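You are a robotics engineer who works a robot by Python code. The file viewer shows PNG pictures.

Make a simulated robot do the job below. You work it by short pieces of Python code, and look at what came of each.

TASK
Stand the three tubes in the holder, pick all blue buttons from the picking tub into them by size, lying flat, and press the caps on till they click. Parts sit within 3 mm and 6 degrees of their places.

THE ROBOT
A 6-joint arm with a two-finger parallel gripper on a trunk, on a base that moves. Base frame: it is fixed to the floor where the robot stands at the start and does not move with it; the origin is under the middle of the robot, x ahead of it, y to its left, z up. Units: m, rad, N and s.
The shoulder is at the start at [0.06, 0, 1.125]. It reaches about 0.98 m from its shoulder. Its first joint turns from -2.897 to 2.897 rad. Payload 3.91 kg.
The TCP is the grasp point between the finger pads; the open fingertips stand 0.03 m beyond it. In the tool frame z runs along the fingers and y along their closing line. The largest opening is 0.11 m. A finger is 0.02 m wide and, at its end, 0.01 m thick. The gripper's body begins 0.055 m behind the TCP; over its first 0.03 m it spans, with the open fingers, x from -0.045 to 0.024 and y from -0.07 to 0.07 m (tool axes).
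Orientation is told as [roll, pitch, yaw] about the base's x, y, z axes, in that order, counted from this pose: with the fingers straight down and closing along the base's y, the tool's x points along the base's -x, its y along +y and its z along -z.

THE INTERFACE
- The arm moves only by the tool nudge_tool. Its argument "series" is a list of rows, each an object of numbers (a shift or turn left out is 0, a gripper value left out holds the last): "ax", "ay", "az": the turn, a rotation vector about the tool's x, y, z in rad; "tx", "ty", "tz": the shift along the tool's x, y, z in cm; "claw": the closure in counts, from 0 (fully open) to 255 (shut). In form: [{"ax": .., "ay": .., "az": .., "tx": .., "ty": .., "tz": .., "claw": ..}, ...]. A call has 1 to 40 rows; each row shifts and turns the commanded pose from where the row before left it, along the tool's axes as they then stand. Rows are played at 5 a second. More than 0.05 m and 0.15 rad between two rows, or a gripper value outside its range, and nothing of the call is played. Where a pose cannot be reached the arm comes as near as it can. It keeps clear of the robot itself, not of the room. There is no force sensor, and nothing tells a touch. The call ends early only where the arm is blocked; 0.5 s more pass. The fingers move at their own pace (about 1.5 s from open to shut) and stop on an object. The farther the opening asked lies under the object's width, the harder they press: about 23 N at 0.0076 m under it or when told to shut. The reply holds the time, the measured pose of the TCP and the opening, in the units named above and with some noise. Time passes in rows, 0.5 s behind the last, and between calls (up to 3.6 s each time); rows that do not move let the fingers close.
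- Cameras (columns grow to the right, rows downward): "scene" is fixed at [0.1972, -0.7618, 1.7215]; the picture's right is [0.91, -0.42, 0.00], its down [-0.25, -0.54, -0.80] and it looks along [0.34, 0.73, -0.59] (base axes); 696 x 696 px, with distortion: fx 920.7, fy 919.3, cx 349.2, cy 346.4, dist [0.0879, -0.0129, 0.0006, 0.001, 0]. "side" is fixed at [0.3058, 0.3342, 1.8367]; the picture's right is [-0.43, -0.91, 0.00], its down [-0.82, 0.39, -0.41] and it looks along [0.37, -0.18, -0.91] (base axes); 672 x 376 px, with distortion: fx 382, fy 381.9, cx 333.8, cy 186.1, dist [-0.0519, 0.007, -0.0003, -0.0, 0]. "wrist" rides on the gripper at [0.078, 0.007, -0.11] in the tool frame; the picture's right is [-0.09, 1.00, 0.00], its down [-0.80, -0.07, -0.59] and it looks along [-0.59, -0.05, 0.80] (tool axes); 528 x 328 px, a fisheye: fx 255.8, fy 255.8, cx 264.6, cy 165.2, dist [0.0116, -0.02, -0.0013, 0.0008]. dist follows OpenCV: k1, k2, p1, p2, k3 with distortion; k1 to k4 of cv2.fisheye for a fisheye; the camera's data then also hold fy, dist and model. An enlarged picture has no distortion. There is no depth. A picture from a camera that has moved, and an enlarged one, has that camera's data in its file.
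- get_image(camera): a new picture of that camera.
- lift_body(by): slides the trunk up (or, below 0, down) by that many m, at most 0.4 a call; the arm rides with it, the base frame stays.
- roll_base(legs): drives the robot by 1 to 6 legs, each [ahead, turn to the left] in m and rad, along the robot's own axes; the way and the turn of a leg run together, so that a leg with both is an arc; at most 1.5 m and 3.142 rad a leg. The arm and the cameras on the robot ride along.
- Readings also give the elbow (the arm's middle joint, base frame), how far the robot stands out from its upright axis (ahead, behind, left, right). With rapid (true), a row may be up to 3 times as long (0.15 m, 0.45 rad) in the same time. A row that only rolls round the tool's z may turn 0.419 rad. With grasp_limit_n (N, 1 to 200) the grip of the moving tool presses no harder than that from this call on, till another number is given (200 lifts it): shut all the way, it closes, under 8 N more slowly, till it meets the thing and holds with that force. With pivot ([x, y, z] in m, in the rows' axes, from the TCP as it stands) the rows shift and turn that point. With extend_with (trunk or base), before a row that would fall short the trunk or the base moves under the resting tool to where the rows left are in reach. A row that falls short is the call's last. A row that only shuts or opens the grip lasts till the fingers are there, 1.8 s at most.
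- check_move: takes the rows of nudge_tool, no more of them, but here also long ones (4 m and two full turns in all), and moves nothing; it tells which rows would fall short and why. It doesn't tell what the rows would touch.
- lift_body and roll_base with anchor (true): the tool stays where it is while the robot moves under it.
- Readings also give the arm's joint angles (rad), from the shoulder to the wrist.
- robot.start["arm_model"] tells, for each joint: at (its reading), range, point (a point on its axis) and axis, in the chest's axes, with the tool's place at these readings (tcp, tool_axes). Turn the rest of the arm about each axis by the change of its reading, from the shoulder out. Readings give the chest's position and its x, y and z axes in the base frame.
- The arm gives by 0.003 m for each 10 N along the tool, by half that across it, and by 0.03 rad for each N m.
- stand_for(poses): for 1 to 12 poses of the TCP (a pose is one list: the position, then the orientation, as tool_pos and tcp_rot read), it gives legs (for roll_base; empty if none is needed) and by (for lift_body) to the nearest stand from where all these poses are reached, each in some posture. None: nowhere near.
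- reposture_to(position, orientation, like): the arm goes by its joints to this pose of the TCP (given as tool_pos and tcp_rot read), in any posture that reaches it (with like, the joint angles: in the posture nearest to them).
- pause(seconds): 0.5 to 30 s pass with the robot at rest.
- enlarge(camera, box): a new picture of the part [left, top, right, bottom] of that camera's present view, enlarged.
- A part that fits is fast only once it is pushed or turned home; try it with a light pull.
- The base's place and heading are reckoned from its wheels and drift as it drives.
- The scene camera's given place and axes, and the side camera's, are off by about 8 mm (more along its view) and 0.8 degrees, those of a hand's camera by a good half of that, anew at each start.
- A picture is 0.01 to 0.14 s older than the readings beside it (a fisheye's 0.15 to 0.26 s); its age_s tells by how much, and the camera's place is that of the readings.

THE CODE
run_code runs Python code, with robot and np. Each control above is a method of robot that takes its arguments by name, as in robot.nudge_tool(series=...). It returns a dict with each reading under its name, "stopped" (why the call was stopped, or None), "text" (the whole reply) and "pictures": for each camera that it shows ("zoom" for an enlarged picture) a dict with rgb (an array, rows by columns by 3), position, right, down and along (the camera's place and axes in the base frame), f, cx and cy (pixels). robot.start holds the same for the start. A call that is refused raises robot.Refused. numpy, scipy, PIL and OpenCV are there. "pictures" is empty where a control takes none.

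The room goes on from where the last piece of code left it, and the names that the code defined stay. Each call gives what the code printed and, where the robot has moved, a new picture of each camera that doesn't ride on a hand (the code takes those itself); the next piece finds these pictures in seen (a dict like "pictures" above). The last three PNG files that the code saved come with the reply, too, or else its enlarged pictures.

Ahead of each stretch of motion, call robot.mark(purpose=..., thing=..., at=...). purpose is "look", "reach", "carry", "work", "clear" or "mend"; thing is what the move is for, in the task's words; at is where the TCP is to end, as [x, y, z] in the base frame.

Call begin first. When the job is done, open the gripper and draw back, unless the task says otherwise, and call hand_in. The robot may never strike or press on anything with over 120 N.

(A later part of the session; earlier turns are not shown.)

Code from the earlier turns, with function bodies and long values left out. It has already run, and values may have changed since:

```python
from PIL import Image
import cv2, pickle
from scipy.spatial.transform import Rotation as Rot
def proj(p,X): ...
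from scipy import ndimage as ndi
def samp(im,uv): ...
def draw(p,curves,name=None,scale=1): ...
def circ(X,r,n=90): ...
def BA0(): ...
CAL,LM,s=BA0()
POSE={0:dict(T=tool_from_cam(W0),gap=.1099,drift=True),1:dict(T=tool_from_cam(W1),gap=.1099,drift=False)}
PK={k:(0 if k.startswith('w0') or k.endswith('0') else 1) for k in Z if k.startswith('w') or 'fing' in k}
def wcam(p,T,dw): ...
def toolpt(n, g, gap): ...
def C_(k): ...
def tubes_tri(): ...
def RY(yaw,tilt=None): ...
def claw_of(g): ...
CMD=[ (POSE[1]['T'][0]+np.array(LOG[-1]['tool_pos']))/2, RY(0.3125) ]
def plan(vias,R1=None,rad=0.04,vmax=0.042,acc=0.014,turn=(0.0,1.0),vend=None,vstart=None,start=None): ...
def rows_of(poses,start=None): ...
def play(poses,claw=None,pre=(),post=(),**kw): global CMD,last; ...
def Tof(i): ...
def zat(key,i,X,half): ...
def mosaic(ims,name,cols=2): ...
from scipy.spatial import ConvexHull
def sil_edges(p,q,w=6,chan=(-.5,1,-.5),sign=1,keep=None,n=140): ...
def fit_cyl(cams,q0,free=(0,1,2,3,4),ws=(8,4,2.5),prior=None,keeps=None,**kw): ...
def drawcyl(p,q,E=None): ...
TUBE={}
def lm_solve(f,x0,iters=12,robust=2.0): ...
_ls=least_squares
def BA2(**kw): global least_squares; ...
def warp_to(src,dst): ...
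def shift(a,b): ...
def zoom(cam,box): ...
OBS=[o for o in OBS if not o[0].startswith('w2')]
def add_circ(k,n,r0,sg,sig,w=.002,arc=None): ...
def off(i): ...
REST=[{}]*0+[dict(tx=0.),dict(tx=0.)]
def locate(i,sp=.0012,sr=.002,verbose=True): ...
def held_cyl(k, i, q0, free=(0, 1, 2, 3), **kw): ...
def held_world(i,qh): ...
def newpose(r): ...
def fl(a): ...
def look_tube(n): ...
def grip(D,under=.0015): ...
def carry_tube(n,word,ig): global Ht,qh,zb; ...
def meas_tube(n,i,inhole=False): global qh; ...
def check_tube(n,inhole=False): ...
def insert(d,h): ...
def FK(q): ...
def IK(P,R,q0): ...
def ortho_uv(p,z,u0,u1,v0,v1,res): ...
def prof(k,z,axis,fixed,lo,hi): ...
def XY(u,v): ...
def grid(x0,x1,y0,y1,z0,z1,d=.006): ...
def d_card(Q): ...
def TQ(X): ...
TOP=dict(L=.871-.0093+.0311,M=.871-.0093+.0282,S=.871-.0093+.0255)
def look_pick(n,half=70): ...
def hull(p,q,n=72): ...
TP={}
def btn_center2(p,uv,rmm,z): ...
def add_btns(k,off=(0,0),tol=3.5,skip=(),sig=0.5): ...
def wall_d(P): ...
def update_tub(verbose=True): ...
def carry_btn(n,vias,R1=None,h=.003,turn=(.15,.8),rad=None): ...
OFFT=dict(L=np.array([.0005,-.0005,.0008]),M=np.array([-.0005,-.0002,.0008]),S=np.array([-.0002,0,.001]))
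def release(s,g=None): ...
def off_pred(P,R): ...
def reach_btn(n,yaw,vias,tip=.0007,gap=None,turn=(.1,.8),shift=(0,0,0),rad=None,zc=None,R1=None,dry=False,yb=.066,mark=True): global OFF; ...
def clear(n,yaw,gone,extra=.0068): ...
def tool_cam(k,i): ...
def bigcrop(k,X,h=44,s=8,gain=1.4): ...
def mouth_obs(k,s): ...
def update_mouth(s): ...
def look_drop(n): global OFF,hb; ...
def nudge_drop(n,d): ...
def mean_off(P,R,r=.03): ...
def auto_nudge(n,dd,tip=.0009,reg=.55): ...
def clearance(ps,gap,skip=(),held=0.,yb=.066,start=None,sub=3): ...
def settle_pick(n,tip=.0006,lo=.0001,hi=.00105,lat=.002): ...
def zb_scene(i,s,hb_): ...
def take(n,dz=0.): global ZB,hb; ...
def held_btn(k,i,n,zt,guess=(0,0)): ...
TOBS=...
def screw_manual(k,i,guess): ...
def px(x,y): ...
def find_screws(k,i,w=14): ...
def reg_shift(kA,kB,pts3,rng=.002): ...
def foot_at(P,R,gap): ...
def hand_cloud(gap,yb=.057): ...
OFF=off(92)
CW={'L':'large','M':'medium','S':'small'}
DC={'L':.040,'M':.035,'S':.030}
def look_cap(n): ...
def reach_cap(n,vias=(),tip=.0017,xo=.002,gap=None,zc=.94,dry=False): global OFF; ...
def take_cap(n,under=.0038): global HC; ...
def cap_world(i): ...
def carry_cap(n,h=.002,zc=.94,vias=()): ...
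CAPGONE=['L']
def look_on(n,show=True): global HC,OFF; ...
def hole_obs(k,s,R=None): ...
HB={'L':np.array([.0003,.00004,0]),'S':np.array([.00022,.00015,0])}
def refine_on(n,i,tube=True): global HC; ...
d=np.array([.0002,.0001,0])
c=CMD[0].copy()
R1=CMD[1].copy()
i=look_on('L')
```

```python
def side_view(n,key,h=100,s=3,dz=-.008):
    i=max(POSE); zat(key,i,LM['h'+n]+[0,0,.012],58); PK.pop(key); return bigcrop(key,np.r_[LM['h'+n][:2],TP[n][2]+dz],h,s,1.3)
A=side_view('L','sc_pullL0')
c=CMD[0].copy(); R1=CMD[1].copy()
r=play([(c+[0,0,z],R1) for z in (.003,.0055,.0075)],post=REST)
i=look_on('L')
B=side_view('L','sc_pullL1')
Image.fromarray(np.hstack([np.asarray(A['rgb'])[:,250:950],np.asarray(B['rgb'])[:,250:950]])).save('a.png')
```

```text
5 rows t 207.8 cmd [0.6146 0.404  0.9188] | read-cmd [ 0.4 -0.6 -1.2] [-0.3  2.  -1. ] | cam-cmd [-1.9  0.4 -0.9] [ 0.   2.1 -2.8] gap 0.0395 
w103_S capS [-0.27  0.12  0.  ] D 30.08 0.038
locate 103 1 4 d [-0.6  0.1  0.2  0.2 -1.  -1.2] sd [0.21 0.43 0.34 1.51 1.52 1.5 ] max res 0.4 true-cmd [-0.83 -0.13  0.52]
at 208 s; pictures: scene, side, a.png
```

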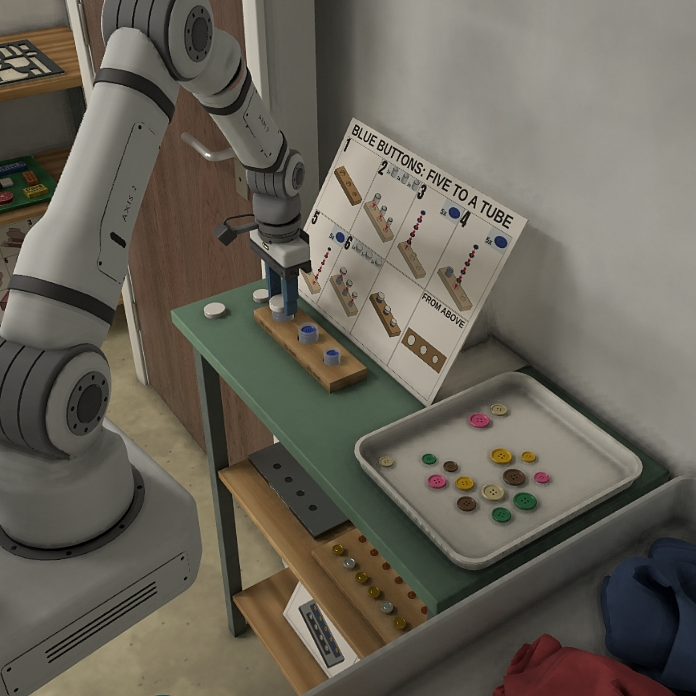

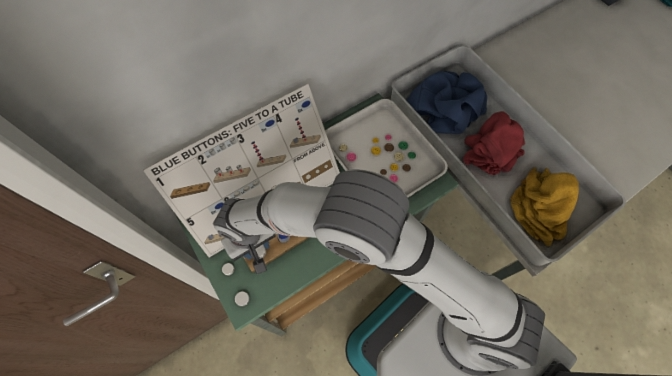

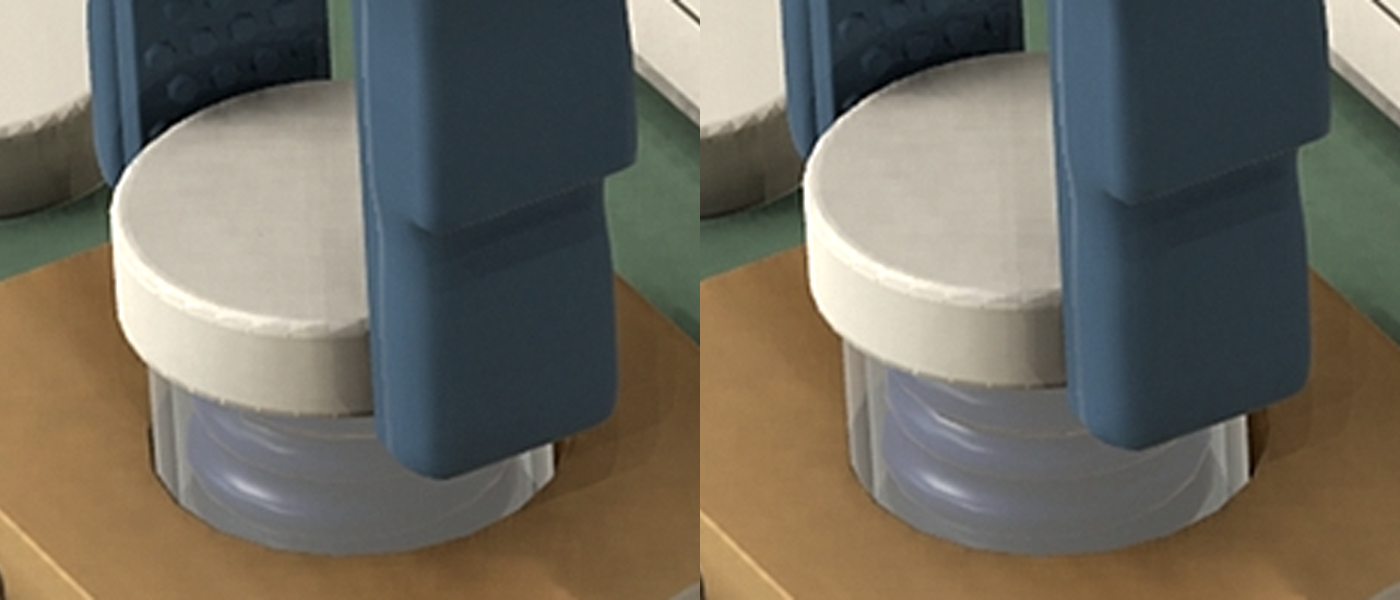

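```python
c=CMD[0].copy(); R1=CMD[1].copy()
robot.mark(purpose='work',thing='large cap',at=fl(c+[0,0,-.004]))
r=play([(c+[0,0,z],R1) for z in (.002,.004,.005,.0045,.003,.0015,0.)],claw={0:180},post=REST)
i=look_on('L')
q,e,im=held_cyl('w%d_t'%i,i,[-.0012,0,-.0293,-.0293+.00854,.02002],free=(0,1),chan=(1,1,0),sign=-1,ws=(5,3,2),keeps=[lambda P,N:np.abs(N[:,0])<.8]); print((q*1000).round(2),e)
HC=np.array([-.0012,0,-.0293,-.0293+.00854,.02002])
dd=refine_on('L',i)
```

```text
9 rows t 209.7 cmd [0.6146 0.404  0.9188] | read-cmd [0.6 0.8 1.4] [ 4.7 -4.4 -3. ] | cam-cmd [-0.  -0.6  2. ] [ 5.4 -4.  -3.1] gap 0.0393 
w104_S capS [0.24 0.58 0.  ] D 30.01 0.038
locate 104 1 4 d [-0.   0.2  2.1 -0.7  0.7  0.2] sd [0.21 0.43 0.35 1.52 1.5  1.48] max res 0.3 true-cmd [-0.22 -0.04  2.46]
[ -1.31  -0.03 -29.3  -20.76  20.02] 0.4335803175905113
locate 104 2 4 d [-0.1 -0.1  2.3 -0.2  1.   0.2] sd [0.11 0.16 0.18 1.38 1.12 1.41] max res 0.3 true-cmd [-0.35 -0.3   2.65]
held cap [ -1.31  -0.03 -29.3  -20.76  20.02] 0.43
cap - mouth (pose) [-0.18 -0.25 -1.33]
tube sides in wrist dy 0.09 13 0.58
cap in scene vs pose [-0.31 -0.03] 0.38
at 210 s; pictures: scene, side, a.png
```

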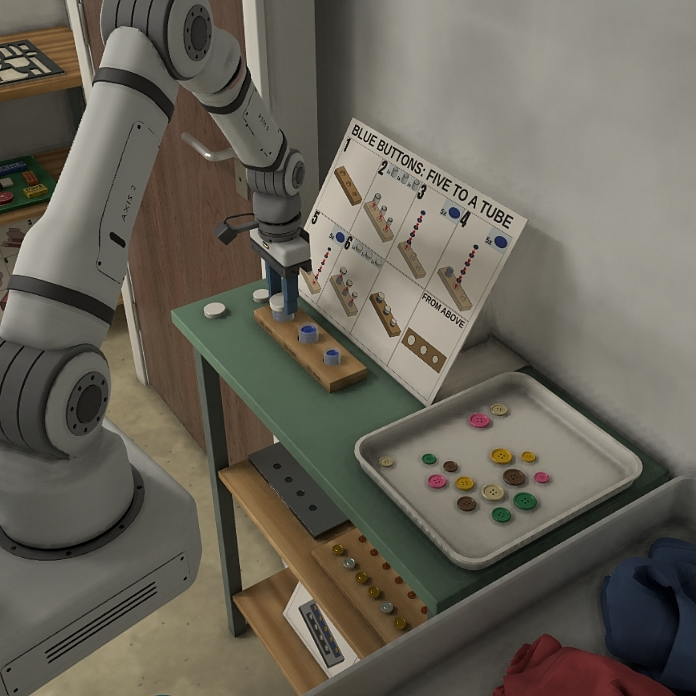

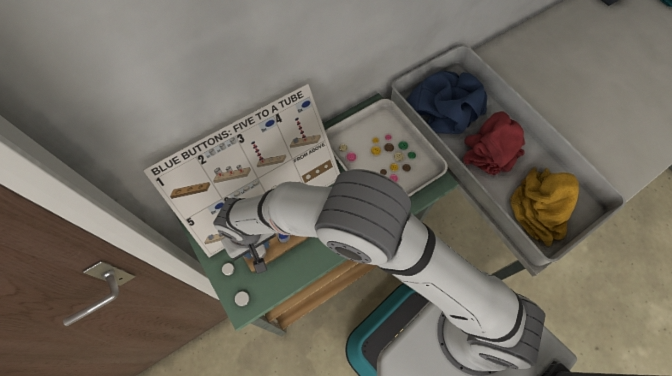

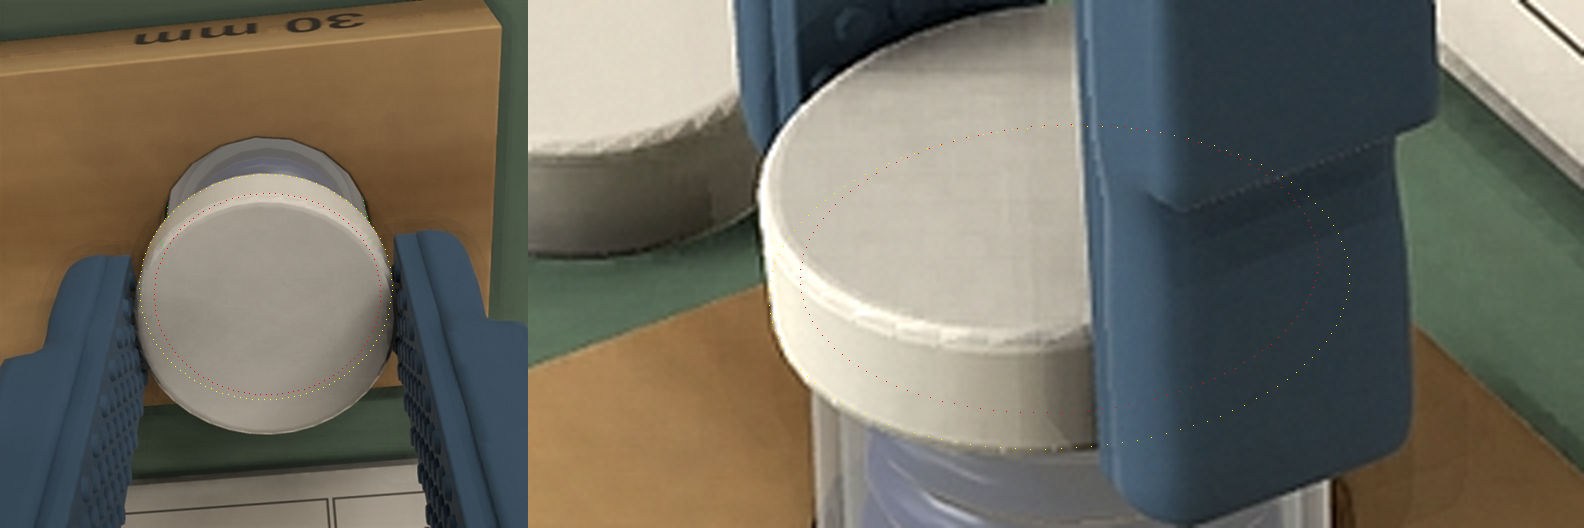

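```python
def tcyl(x,R,H,ch=.0007,n=72):
    Rm=Rot.from_rotvec([x[3],x[4],0]).as_matrix()
    return np.vstack([circ([0,0,0],R,n),circ([0,0,H-ch],R,n),circ([0,0,H],R-ch,n)])@Rm.T+x[:3]
def sil_pts(p,P3,w,keep,chan,sign,n=200):
    P=proj(p,P3); h=ConvexHull(P); V=P[h.vertices]; eq=h.equations
    V=np.vstack([V,V[:1]]); s=np.r_[0,np.cumsum(np.linalg.norm(np.diff(V,axis=0),axis=1))]; t=np.linspace(0,s[-1],n,endpoint=False)
    P=np.c_[np.interp(t,s,V[:,0]),np.interp(t,s,V[:,1])]; N=eq[(P@eq[:,:2].T+eq[:,2]).argmax(1),:2]
    im=np.asarray(p['rgb']).astype(float); d=np.linspace(-w,w,int(8*w)+1); uv=P[:,None]+N[:,None]*d[None,:,None]
    g=sign*np.gradient(samp(ndi.gaussian_filter(im@np.array(chan,float),.8),uv),axis=1); g=ndi.gaussian_filter1d(g,2,axis=1); j=g.argmax(1)
    ok=(j>0)&(j<len(d)-1)&keep(P,N)&(g.max(1)>.25*np.median(g.max(1))); return uv[np.arange(n),j][ok]
CH=.0092
def fit_cap(cams,keeps,x0,R,free=(0,1,2,3,4),ws=(5,3,2),H=None):
    x=np.array(x0,float); free=list(free); H=H or CH
    for w in ws:
        Es=[sil_pts(p,tcyl(x,R,H),w,kp,(1,.5,0),-1) for p,kp in zip(cams,keeps)]
        def f(y):
            xx=x.copy(); xx[free]=y; out=[]
            for p,E in zip(cams,Es):
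                eq=ConvexHull(proj(p,tcyl(xx,R,H))).equations; out.append((E@eq[:,:2].T+eq[:,2]).max(1))
            return np.concatenate(out)
        s=_ls(f,x[free],loss='cauchy',f_scale=.4,x_scale=np.array([.001,.001,.001,.05,.05])[free],diff_step=None); x[free]=s.x
    return x,np.median(np.abs(s.fun)),Es
def cap_state(n,i,show=True):
    kw,ks='w%d_t'%i,'sc_g%d'%i; Xc=cap_world(i); T=Tof(i)
    uf=proj(C_(ks),T[0]+T[1]@[.0105,-DC[n]/2,.025])[0][0]
    x,e,Es=fit_cap([C_(kw),C_(ks)],[lambda P,N:np.abs(N[:,0])<.85,lambda P,N:P[:,0]<uf-6],np.r_[Xc,0,0],DC[n]/2)
    qt,e2,Et=fit_cyl([C_(ks)],[TP[n][0],TP[n][1],.868,TP[n][2],TUBE[n][4]],free=(0,),chan=(0,0,1),sign=-1,ws=(5,2.5),keeps=[lambda P,N:(np.abs(N[:,0])>.97)&(P[:,1]>proj(C_(ks),np.r_[TP[n][:2],.879])[0][1])])
    print(i,'cap bottom centre - TP',((x[:3]-TP[n])*1000).round(2),'tilt deg',np.degrees(x[3:]).round(1),round(e,2),'| tube dx(scene)',round((qt[0]-TP[n][0])*1000,2),len(Et[0]),round(e2,2))
    ims=[]
    for k,E,sc in ((kw,Es[0],1),(ks,np.vstack([Es[1],Et[0]]),1)):
        a=draw(C_(k),[tcyl(x,DC[n]/2,CH)[:72]])
        for u,v in E: a[int(round(v)),int(round(u))]=(0,255,0)
        if k==ks:
            u,v=np.round(proj(C_(k),TP[n]-[0,0,.006])[0]).astype(int); a=cv2.resize(a[v-132:v+132,u-132:u+132],(528,528),interpolation=cv2.INTER_NEAREST)
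        ims.append(a)
    return x,np.hstack(ims)
_HC=HC.copy(); out=[]
for j in (99,100,101,102,103,104):
    HC=np.array([-.0012,0,-.03168 if j<102 else -.0293,0,.02]); HC[3]=HC[2]+.00854
    if j==103: X,e,r_=hole_obs('w103_t','L'); OBS.append(('w103_t','hL',proj(C_('w103_t'),X-HB['L'])[0],.8)); locate(103,verbose=False)
    x,im=cap_state('L',j); out.append(im)
HC=_HC
Image.fromarray(np.vstack([out[1],out[3],out[5]])).save('a.png')
```

```text
99 cap bottom centre - TP [0.39 0.54 1.16] tilt deg [-0.  -1.7] 0.24 | tube dx(scene) 0.08 22 0.01
100 cap bottom centre - TP [-0.73 -0.43 -3.13] tilt deg [-0.4 -1.4] 0.24 | tube dx(scene) 0.02 22 0.23
101 cap bottom centre - TP [ 0.16  0.39 -5.99] tilt deg [ 0.  -1.3] 0.24 | tube dx(scene) 0.14 18 0.01
102 cap bottom centre - TP [-0.36  0.09 -5.93] tilt deg [-0.  -1.8] 0.24 | tube dx(scene) 0.09 21 0.17
103 cap bottom centre - TP [-1.06 -0.36 -2.46] tilt deg [-0.3 -1.7] 0.24 | tube dx(scene) -0.34 20 0.04
104 cap bottom centre - TP [-0.19 -0.31 -0.28] tilt deg [ 0.5 -4.8] 0.23 | tube dx(scene) 0.08 21 0.23
at 210 s; pictures: a.png
```

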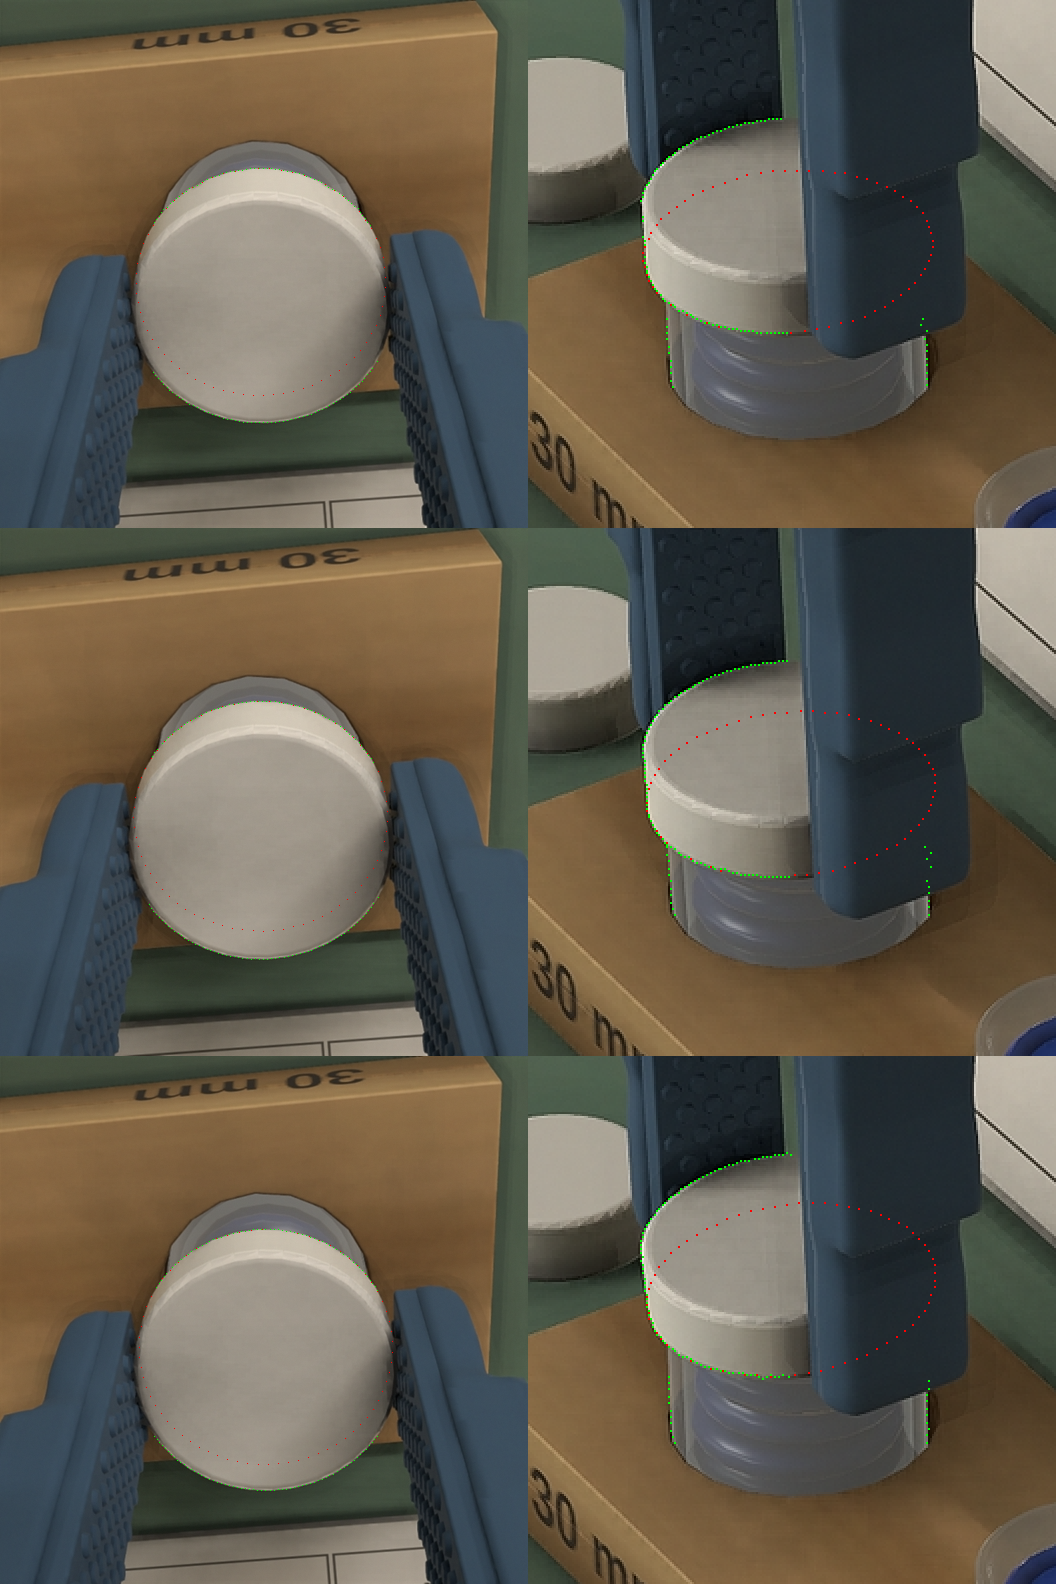

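```python
c=CMD[0].copy(); R1=CMD[1].copy(); d=np.array([.00065,.00035,0])
r=play([(c+[0,0,.0026],R1),(c+d+[0,0,.0026],R1),(c+d+[0,0,.0012],R1),(c+d+[0,0,-.0004],R1),(c+d+[0,0,-.0016],R1)],post=REST)
def check_on(n,png=True):
    i=look_on(n); k='w%d_t'%i; X,e,r_=hole_obs(k,n); OBS.append((k,'h'+n,proj(C_(k),X-HB[n])[0],.8)); locate(i)
    print('cap by hand pose',((cap_world(i)-TP[n])*1000).round(2)); x,im=cap_state(n,i)
    B=side_view(n,'sc_side%d'%i,h=88); Image.fromarray(np.hstack([im,np.asarray(B['rgb'])[:,240:816]])).save('a.png'); return i,x
i,x=check_on('L')
```

```text
7 rows t 211.2 cmd [0.6153 0.4043 0.9172] | read-cmd [ 0.6  0.2 -1.9] [-0.3  2.  -4. ] | cam-cmd [ 0.7 -1.5 -1.6] [-0.7  0.7 -4.1] gap 0.0393 
w105_S capS [0.22 0.18 0.  ] D 30.1 0.041
locate 105 1 4 d [-0.5 -0.4 -0.3  0.1  0.6  0.6] sd [0.21 0.43 0.35 1.51 1.51 1.48] max res 0.3 true-cmd [-0.69 -0.61  0.05]
locate 105 2 4 d [-0.5 -0.4 -0.3  0.1  0.8  0.6] sd [0.11 0.16 0.18 1.38 1.14 1.41] max res 0.3 true-cmd [-0.71 -0.63  0.06]
cap by hand pose [-0.04 -0.38 -5.52]
105 cap bottom centre - TP [-0.05 -0.28 -5.15] tilt deg [ 1.9 -1.7] 0.28 | tube dx(scene) 0.3 19 0.21
at 211 s; pictures: scene, side, a.png
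```

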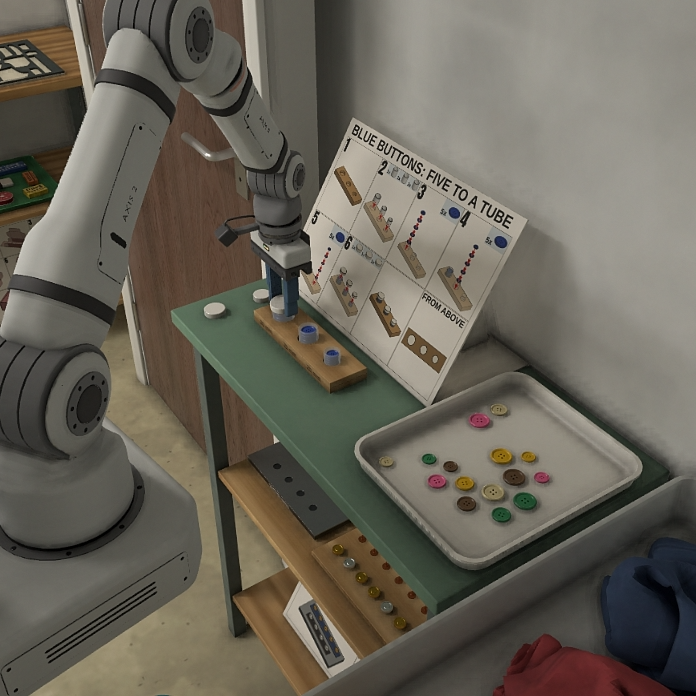

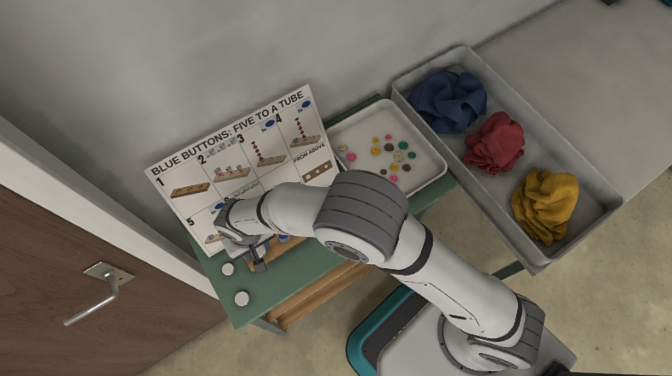

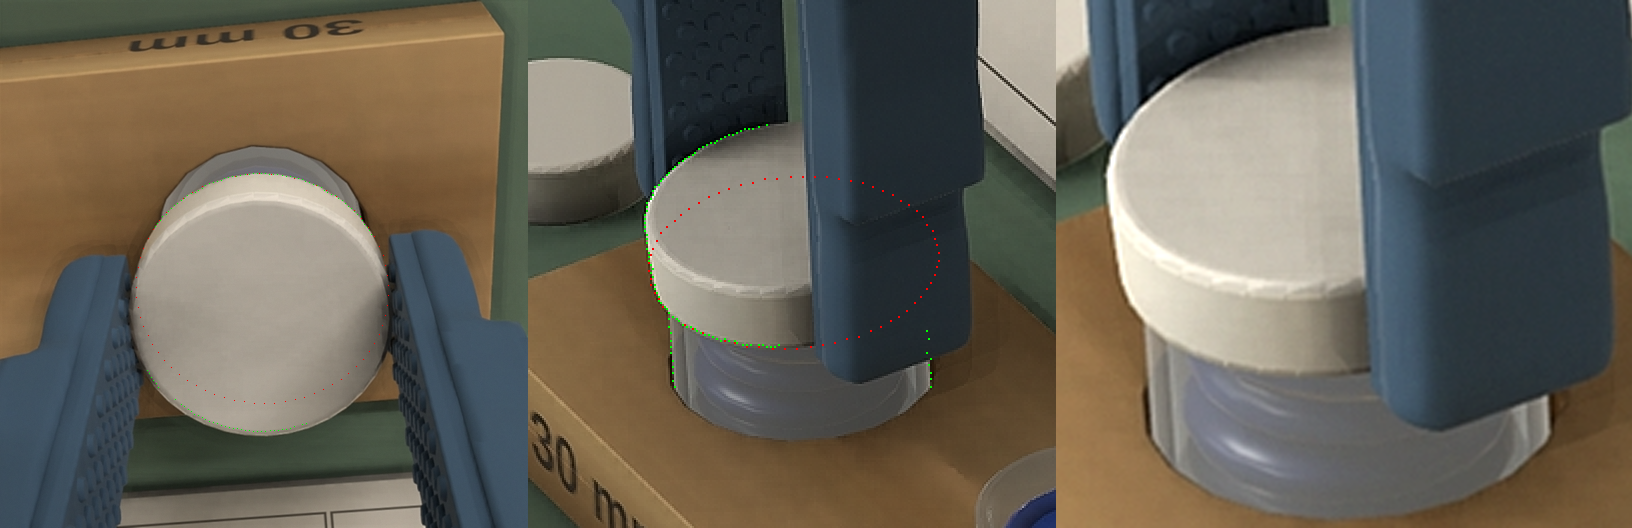

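```python
c=CMD[0].copy(); R1=CMD[1].copy(); d=np.array([.0001,.0001,0])
r=play([(c+d+[0,0,-z],R1) for z in (.002,.0045,.007,.009,.0105)],post=REST)
i,x=check_on('L')
```

```text
7 rows t 212.7 cmd [0.6154 0.4044 0.9067] | read-cmd [0.6 0.1 4.9] [ 2.1 -0.7 -2. ] | cam-cmd [ 0.1 -0.8  7.2] [ 2.8 -2.5 -3.2] gap 0.0393 
w106_M capM [-1.57 -0.35  0.  ] D 37.88 0.208
w106_S capS [0.73 0.2  0.  ] D 31.38 0.229
locate 106 2 2 d [-2.   2.7 -1.6 -6.6 -1.4 -0.7] sd [0.15 0.34 0.36 1.67 1.52 1.41] max res 2.8 true-cmd [-2.22  2.46 -1.28]
locate 106 3 2 d [-2.4  1.7 -0.7 -3.6 -1.5 -1.1] sd [0.11 0.15 0.19 1.35 1.32 1.39] max res 4.4 true-cmd [-2.6   1.49 -0.38]
cap by hand pose [ -1.69   1.82 -16.46]
106 cap bottom centre - TP [ -2.23   1.71 -14.72] tilt deg [-0.1 -1.2] 0.2 | tube dx(scene) 0.57 19 0.28
at 213 s; pictures: scene, side, a.png
```

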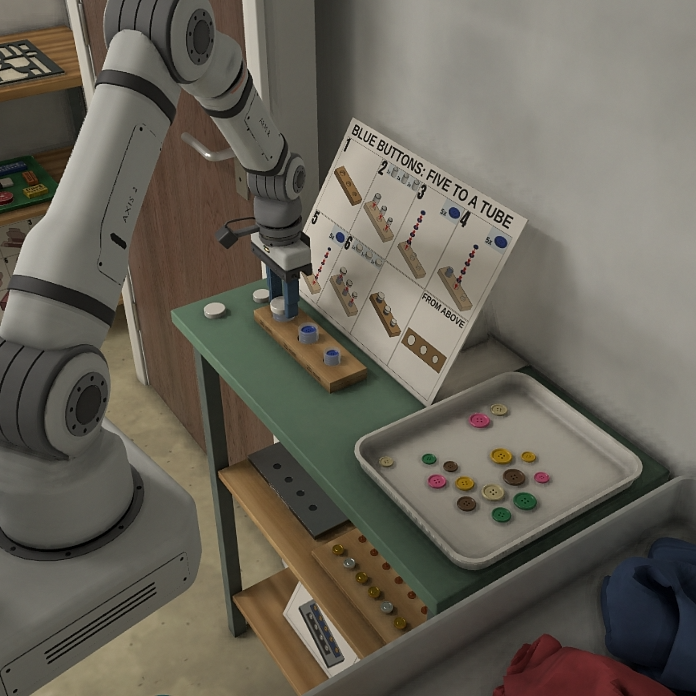

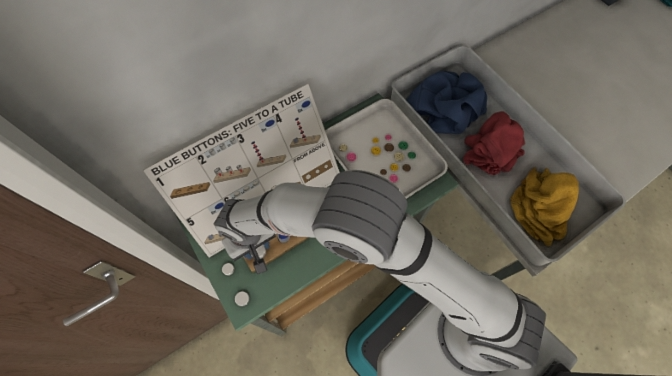

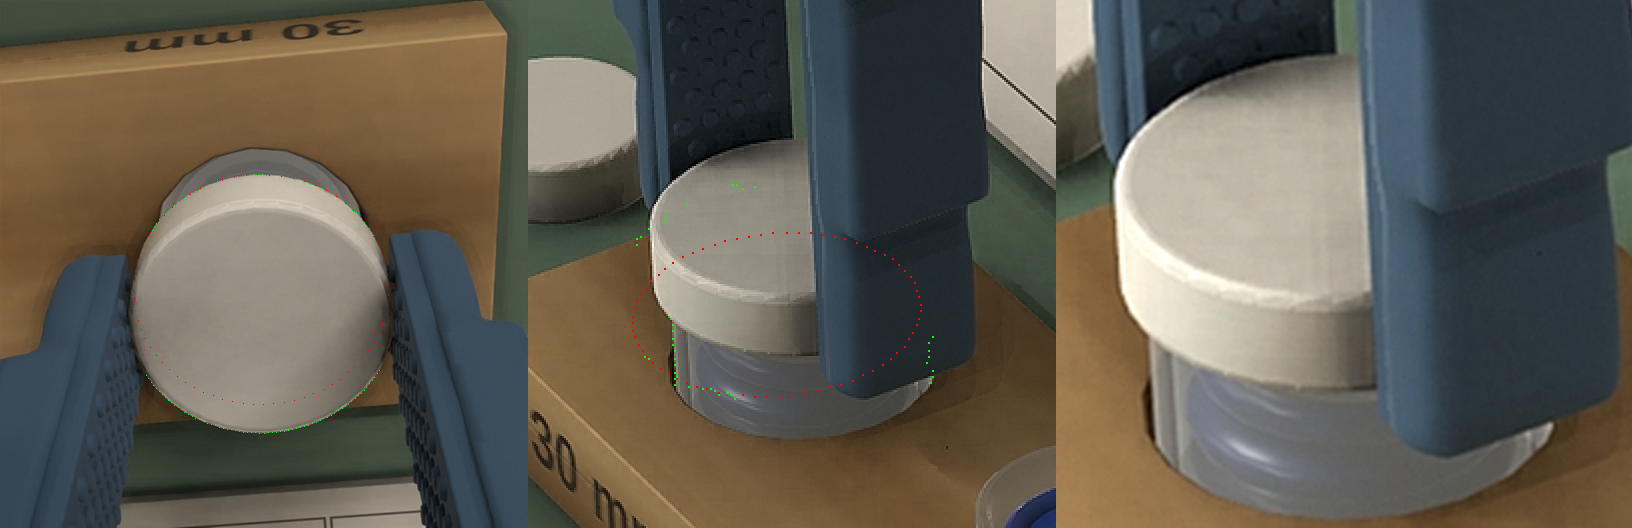

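```python
OBS[:]=[o for o in OBS if PK.get(o[0])!=106]; TOBS[:]=[o for o in TOBS if PK.get(o[0])!=106]
def look_on(n):
    global OFF
    dz=.5*(last['tool_pos'][2]+last['T'][0][2])-CMD[0][2]+.0014
    OFF=OFFT[n].copy(); OFF[2]=dz; i=newpose(last); OFF=OFFT[n].copy(); T=Tof(i); k='w%d_t'%i
    zat(k,i,T[0]+[0,0,-.038],62); zat('sc_g%d'%i,i,T[0]+[0,0,-.005],60); TOBS.extend(find_screws('sc_g%d'%i,i))
    if any(PK[o[0]]==i for o in TOBS): locate(i,verbose=False)
    for m in 'LMS':
        if m in CAPGONE: continue
        u=proj(wcam(POSE[i]['w'],Tof(i),CAL['wrist']),LM['cap'+m])[0]
        if 40<u[0]<490 and 25<u[1]<200 and np.linalg.norm(LM['cap'+m]-T[0])<.25: zat('w%d_%s'%(i,m),i,LM['cap'+m],50); add_circ('w%d_%s'%(i,m),'cap'+m,DC[m]/2-.0001,-1,1.2,w=.0022)
    locate(i,verbose=False); return i
i,x=check_on('L')
A=bigcrop('sc_pullL0',np.r_[LM['hL'][:2],TP['L'][2]-.008],100,3,1.3); B=bigcrop('sc_side%d'%i,np.r_[LM['hL'][:2],TP['L'][2]-.008],100,3,1.3)
Image.fromarray(np.hstack([np.asarray(A['rgb'])[:,250:950],np.asarray(B['rgb'])[:,250:950]])).save('b.png')
```

```text
w107_S capS [-0.02  0.19  0.  ] D 30.06 0.034
locate 107 2 4 d [-0.  -0.3  0.1  0.1  0.1 -0.4] sd [0.11 0.15 0.18 1.37 1.15 1.4 ] max res 0.2 true-cmd [-0.24 -0.53  7.57]
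cap by hand pose [ 0.63 -0.1  -8.51]
107 cap bottom centre - TP [ 0.22 -0.24 -6.98] tilt deg [-0.4 -1.4] 0.24 | tube dx(scene) 0.62 18 0.13
at 213 s; pictures: a.png, b.png
```

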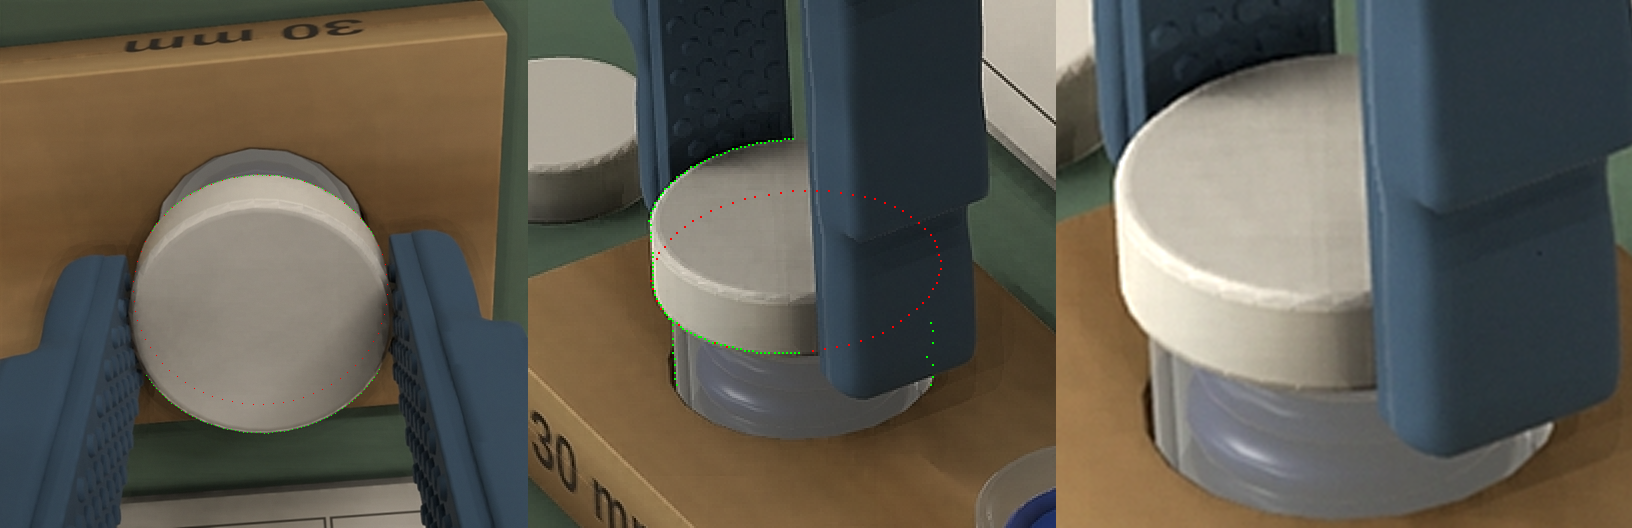

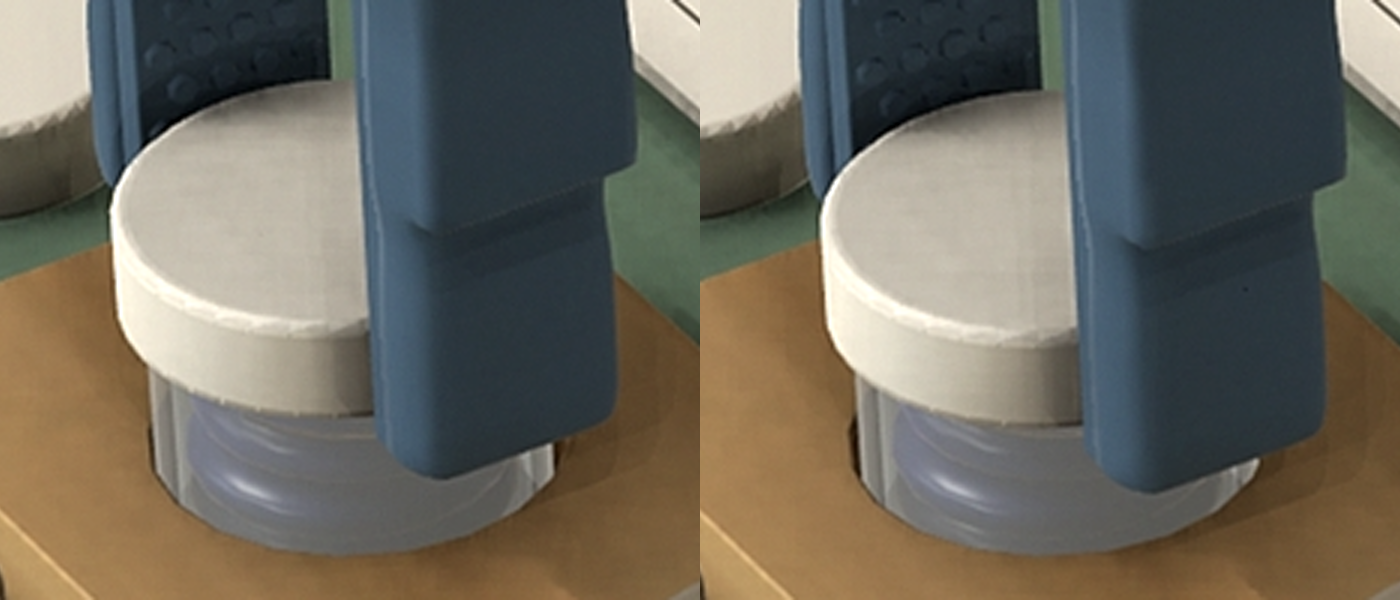

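```python
def pull_test(n,up,prev):
    c=CMD[0].copy(); R1=CMD[1].copy()
    r=play([(c+[0,0,z*up],R1) for z in (.35,.7,.88,1.)],post=REST)
    i,x=check_on(n); X=np.r_[LM['h'+n][:2],TP[n][2]-.008]
    A=bigcrop('sc_side%d'%prev,X,100,3,1.3); B=bigcrop('sc_side%d'%i,X,100,3,1.3)
    Image.fromarray(np.hstack([np.asarray(A['rgb'])[:,250:950],np.asarray(B['rgb'])[:,250:950]])).save('b.png'); return i,x
HC[2:4]+=.001
i,x=pull_test('L',.0103,107)
```

```text
6 rows t 214.0 cmd [0.6154 0.4044 0.917 ] | read-cmd [ 1.5  1.4 -1.2] [-1.1  0.8 -1. ] | cam-cmd [ 0.2 -0.1 -0.4] [-0.6 -0.3 -2.6] gap 0.0393 
w108_S capS [-0.03 -0.09  0.  ] D 30.14 0.026
locate 108 2 4 d [ 0.5  0.  -0.1  0.3  0.2 -0.8] sd [0.11 0.16 0.18 1.38 1.13 1.41] max res 0.2 true-cmd [ 0.28 -0.17  0.48]
cap by hand pose [ 1.09  0.17 -4.29]
108 cap bottom centre - TP [ 0.69  0.04 -3.76] tilt deg [-0.4 -1.3] 0.24 | tube dx(scene) 0.84 20 0.01
at 214 s; pictures: scene, side, a.png, b.png
```

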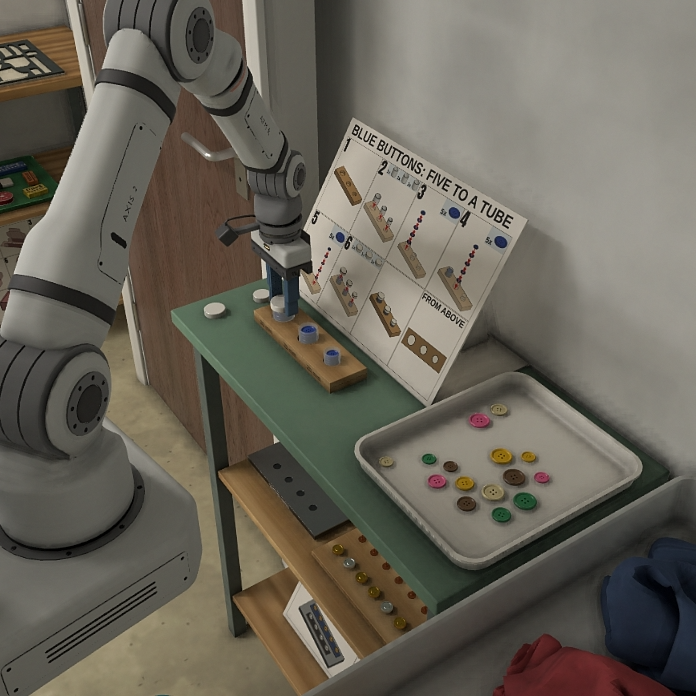

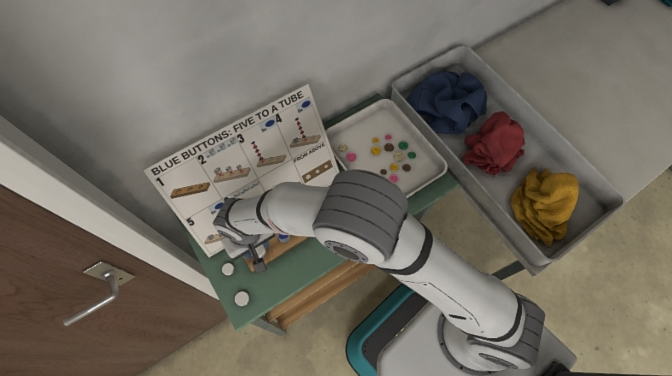

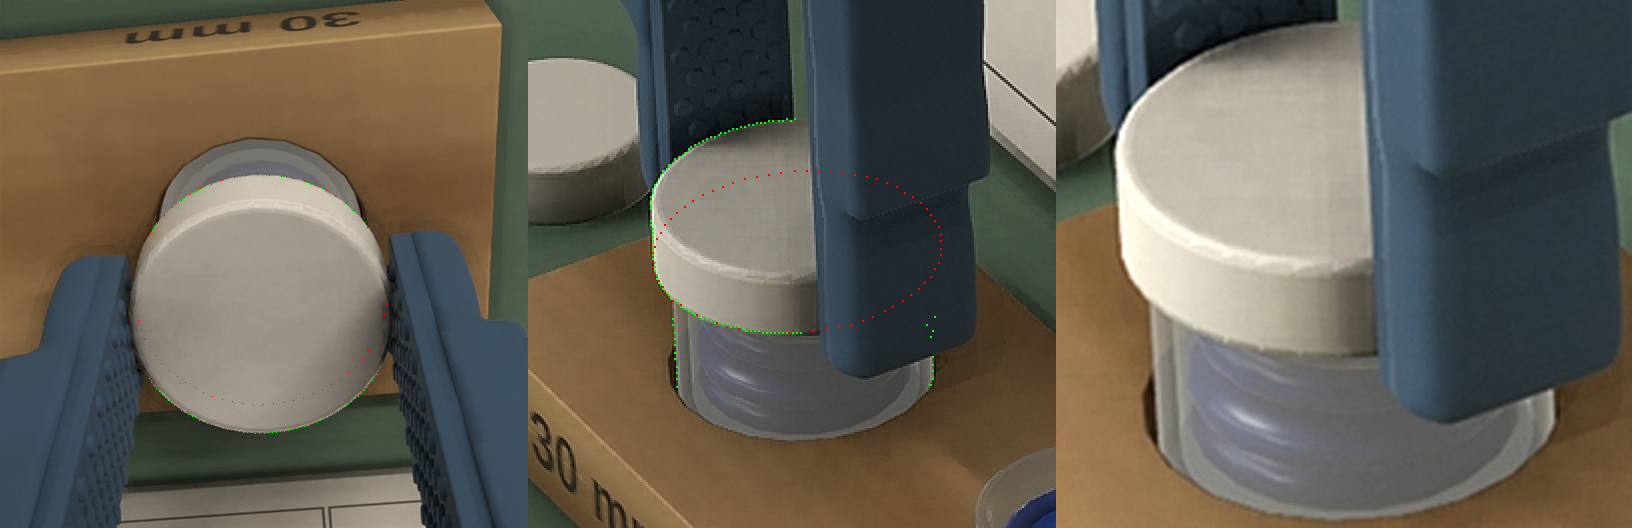

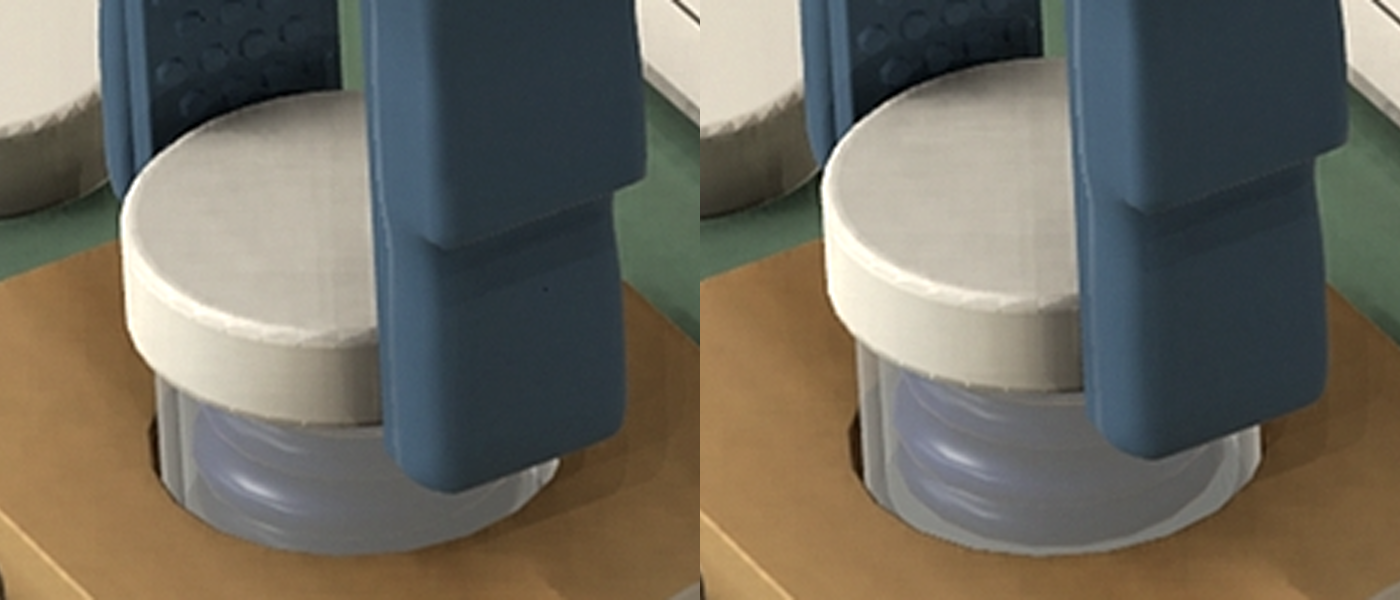

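```python
def reseat(n,down,g,d=(0,0)):
    c=CMD[0].copy(); R1=CMD[1].copy(); d=np.r_[d,0]
    play([(c+d+[0,0,-down*.5],R1),(c+d+[0,0,-down*.85],R1),(c+d+[0,0,-down],R1)],post=[dict(tx=0.)])
    robot.mark(purpose='clear',thing=CW[n]+' cap',at=fl(CMD[0]+OFFT[n]))
    r=play([],post=[dict(claw=claw_of(g)),dict(tx=0.)])
    B=side_view(n,'sc_seat'+n,h=100); Image.fromarray(np.asarray(B['rgb'])[:,250:950]).save('a.png')
reseat('L',.0036,.046,d=(-.0002,0))
```

```text
4 rows t 214.9 cmd [0.6152 0.4044 0.9134] | read-cmd [ 0.4  1.3 -0.4] [-1.1  0.8 -1. ] | cam-cmd [-1.2 -0.2  0.6] [-1.7  0.5 -3.9] gap 0.0393 
2 rows t 215.7 cmd [0.6152 0.4044 0.9134] | read-cmd [ 1.4 -0.5 -2.9] [-1.1  0.8 -1. ] | cam-cmd [ 0.2 -1.4 -1. ] [-0.6 -0.3 -3.6] gap 0.0464
at 216 s; pictures: scene, side, a.png
```

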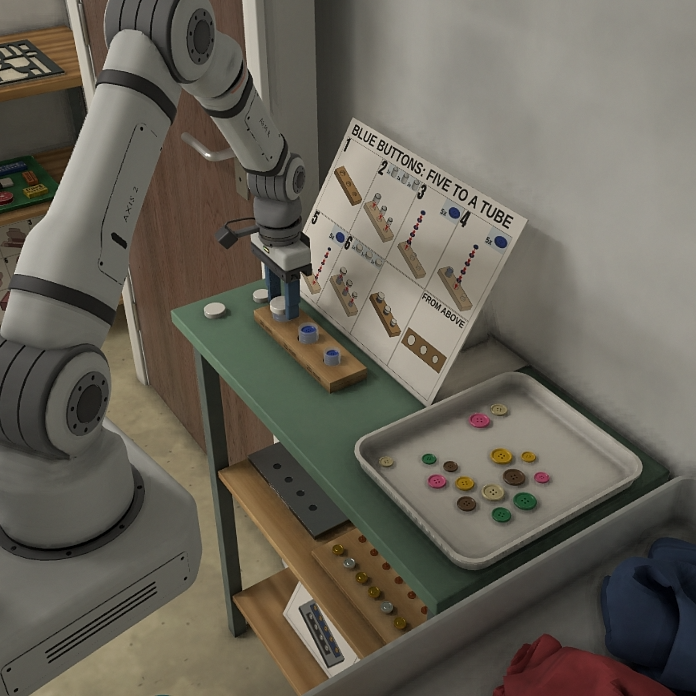

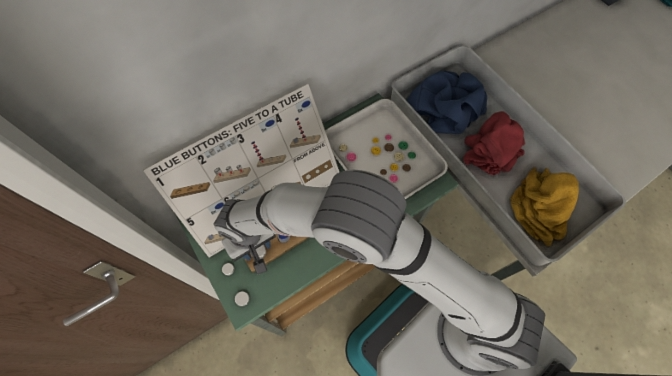

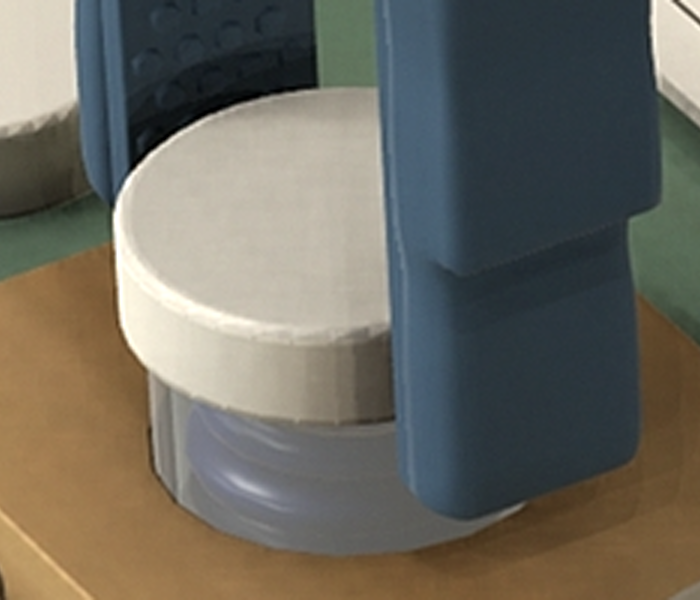

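```python
TOP['L']=.8962
ps=reach_cap('M',gap=.0464,zc=.945,tip=.0014,dry=True)
for P,R in ps: print((P*1000).round(0),end=' ')
i=reach_cap('M',gap=.0464,zc=.945,tip=.0014)
```

```text
10 {'reach': -0.0, 'roll': 1, 'card': 63.4, 'wall': 211.2, 'arm-card': 141.8, 'tubes': 4.1, 'tub': 280.9, 'btn': 318.9} OFF [ 0.4 -0.1  1.2]
[615. 404. 921.] [615. 405. 938.] [597. 421. 945.] [570. 445. 945.] [540. 471. 945.] [525. 485. 926.] [525. 485. 904.] [525. 485. 892.] [525. 485. 887.] [525. 485. 882.] 10 {'reach': -0.0, 'roll': 1, 'card': 63.4, 'wall': 211.2, 'arm-card': 141.8, 'tubes': 4.1, 'tub': 280.9, 'btn': 318.9} OFF [ 0.4 -0.1  1.2]
12 rows t 218.2 cmd [0.5249 0.4848 0.8822] | read-cmd [ 1.2 -0.5 -1.6] [-1.1  0.8 -1. ] | cam-cmd [-0.2 -0.7 -3.2] [-1.8  1.6 -3.7] gap 0.0464 
cap in wrist [-0.24 -0.47] 0.48
locate 109 1 4 d [ 0.5 -0.3 -1.5  0.9 -2.1 -0.5] sd [0.12 0.14 0.17 1.67 1.47 1.63] max res 0.8 true-cmd [ 0.92 -0.39 -0.29]
cap in tool [ 2.51  0.42 29.93] tip above table -0.07
at 218 s; pictures: scene, side, a.png, b.png
```

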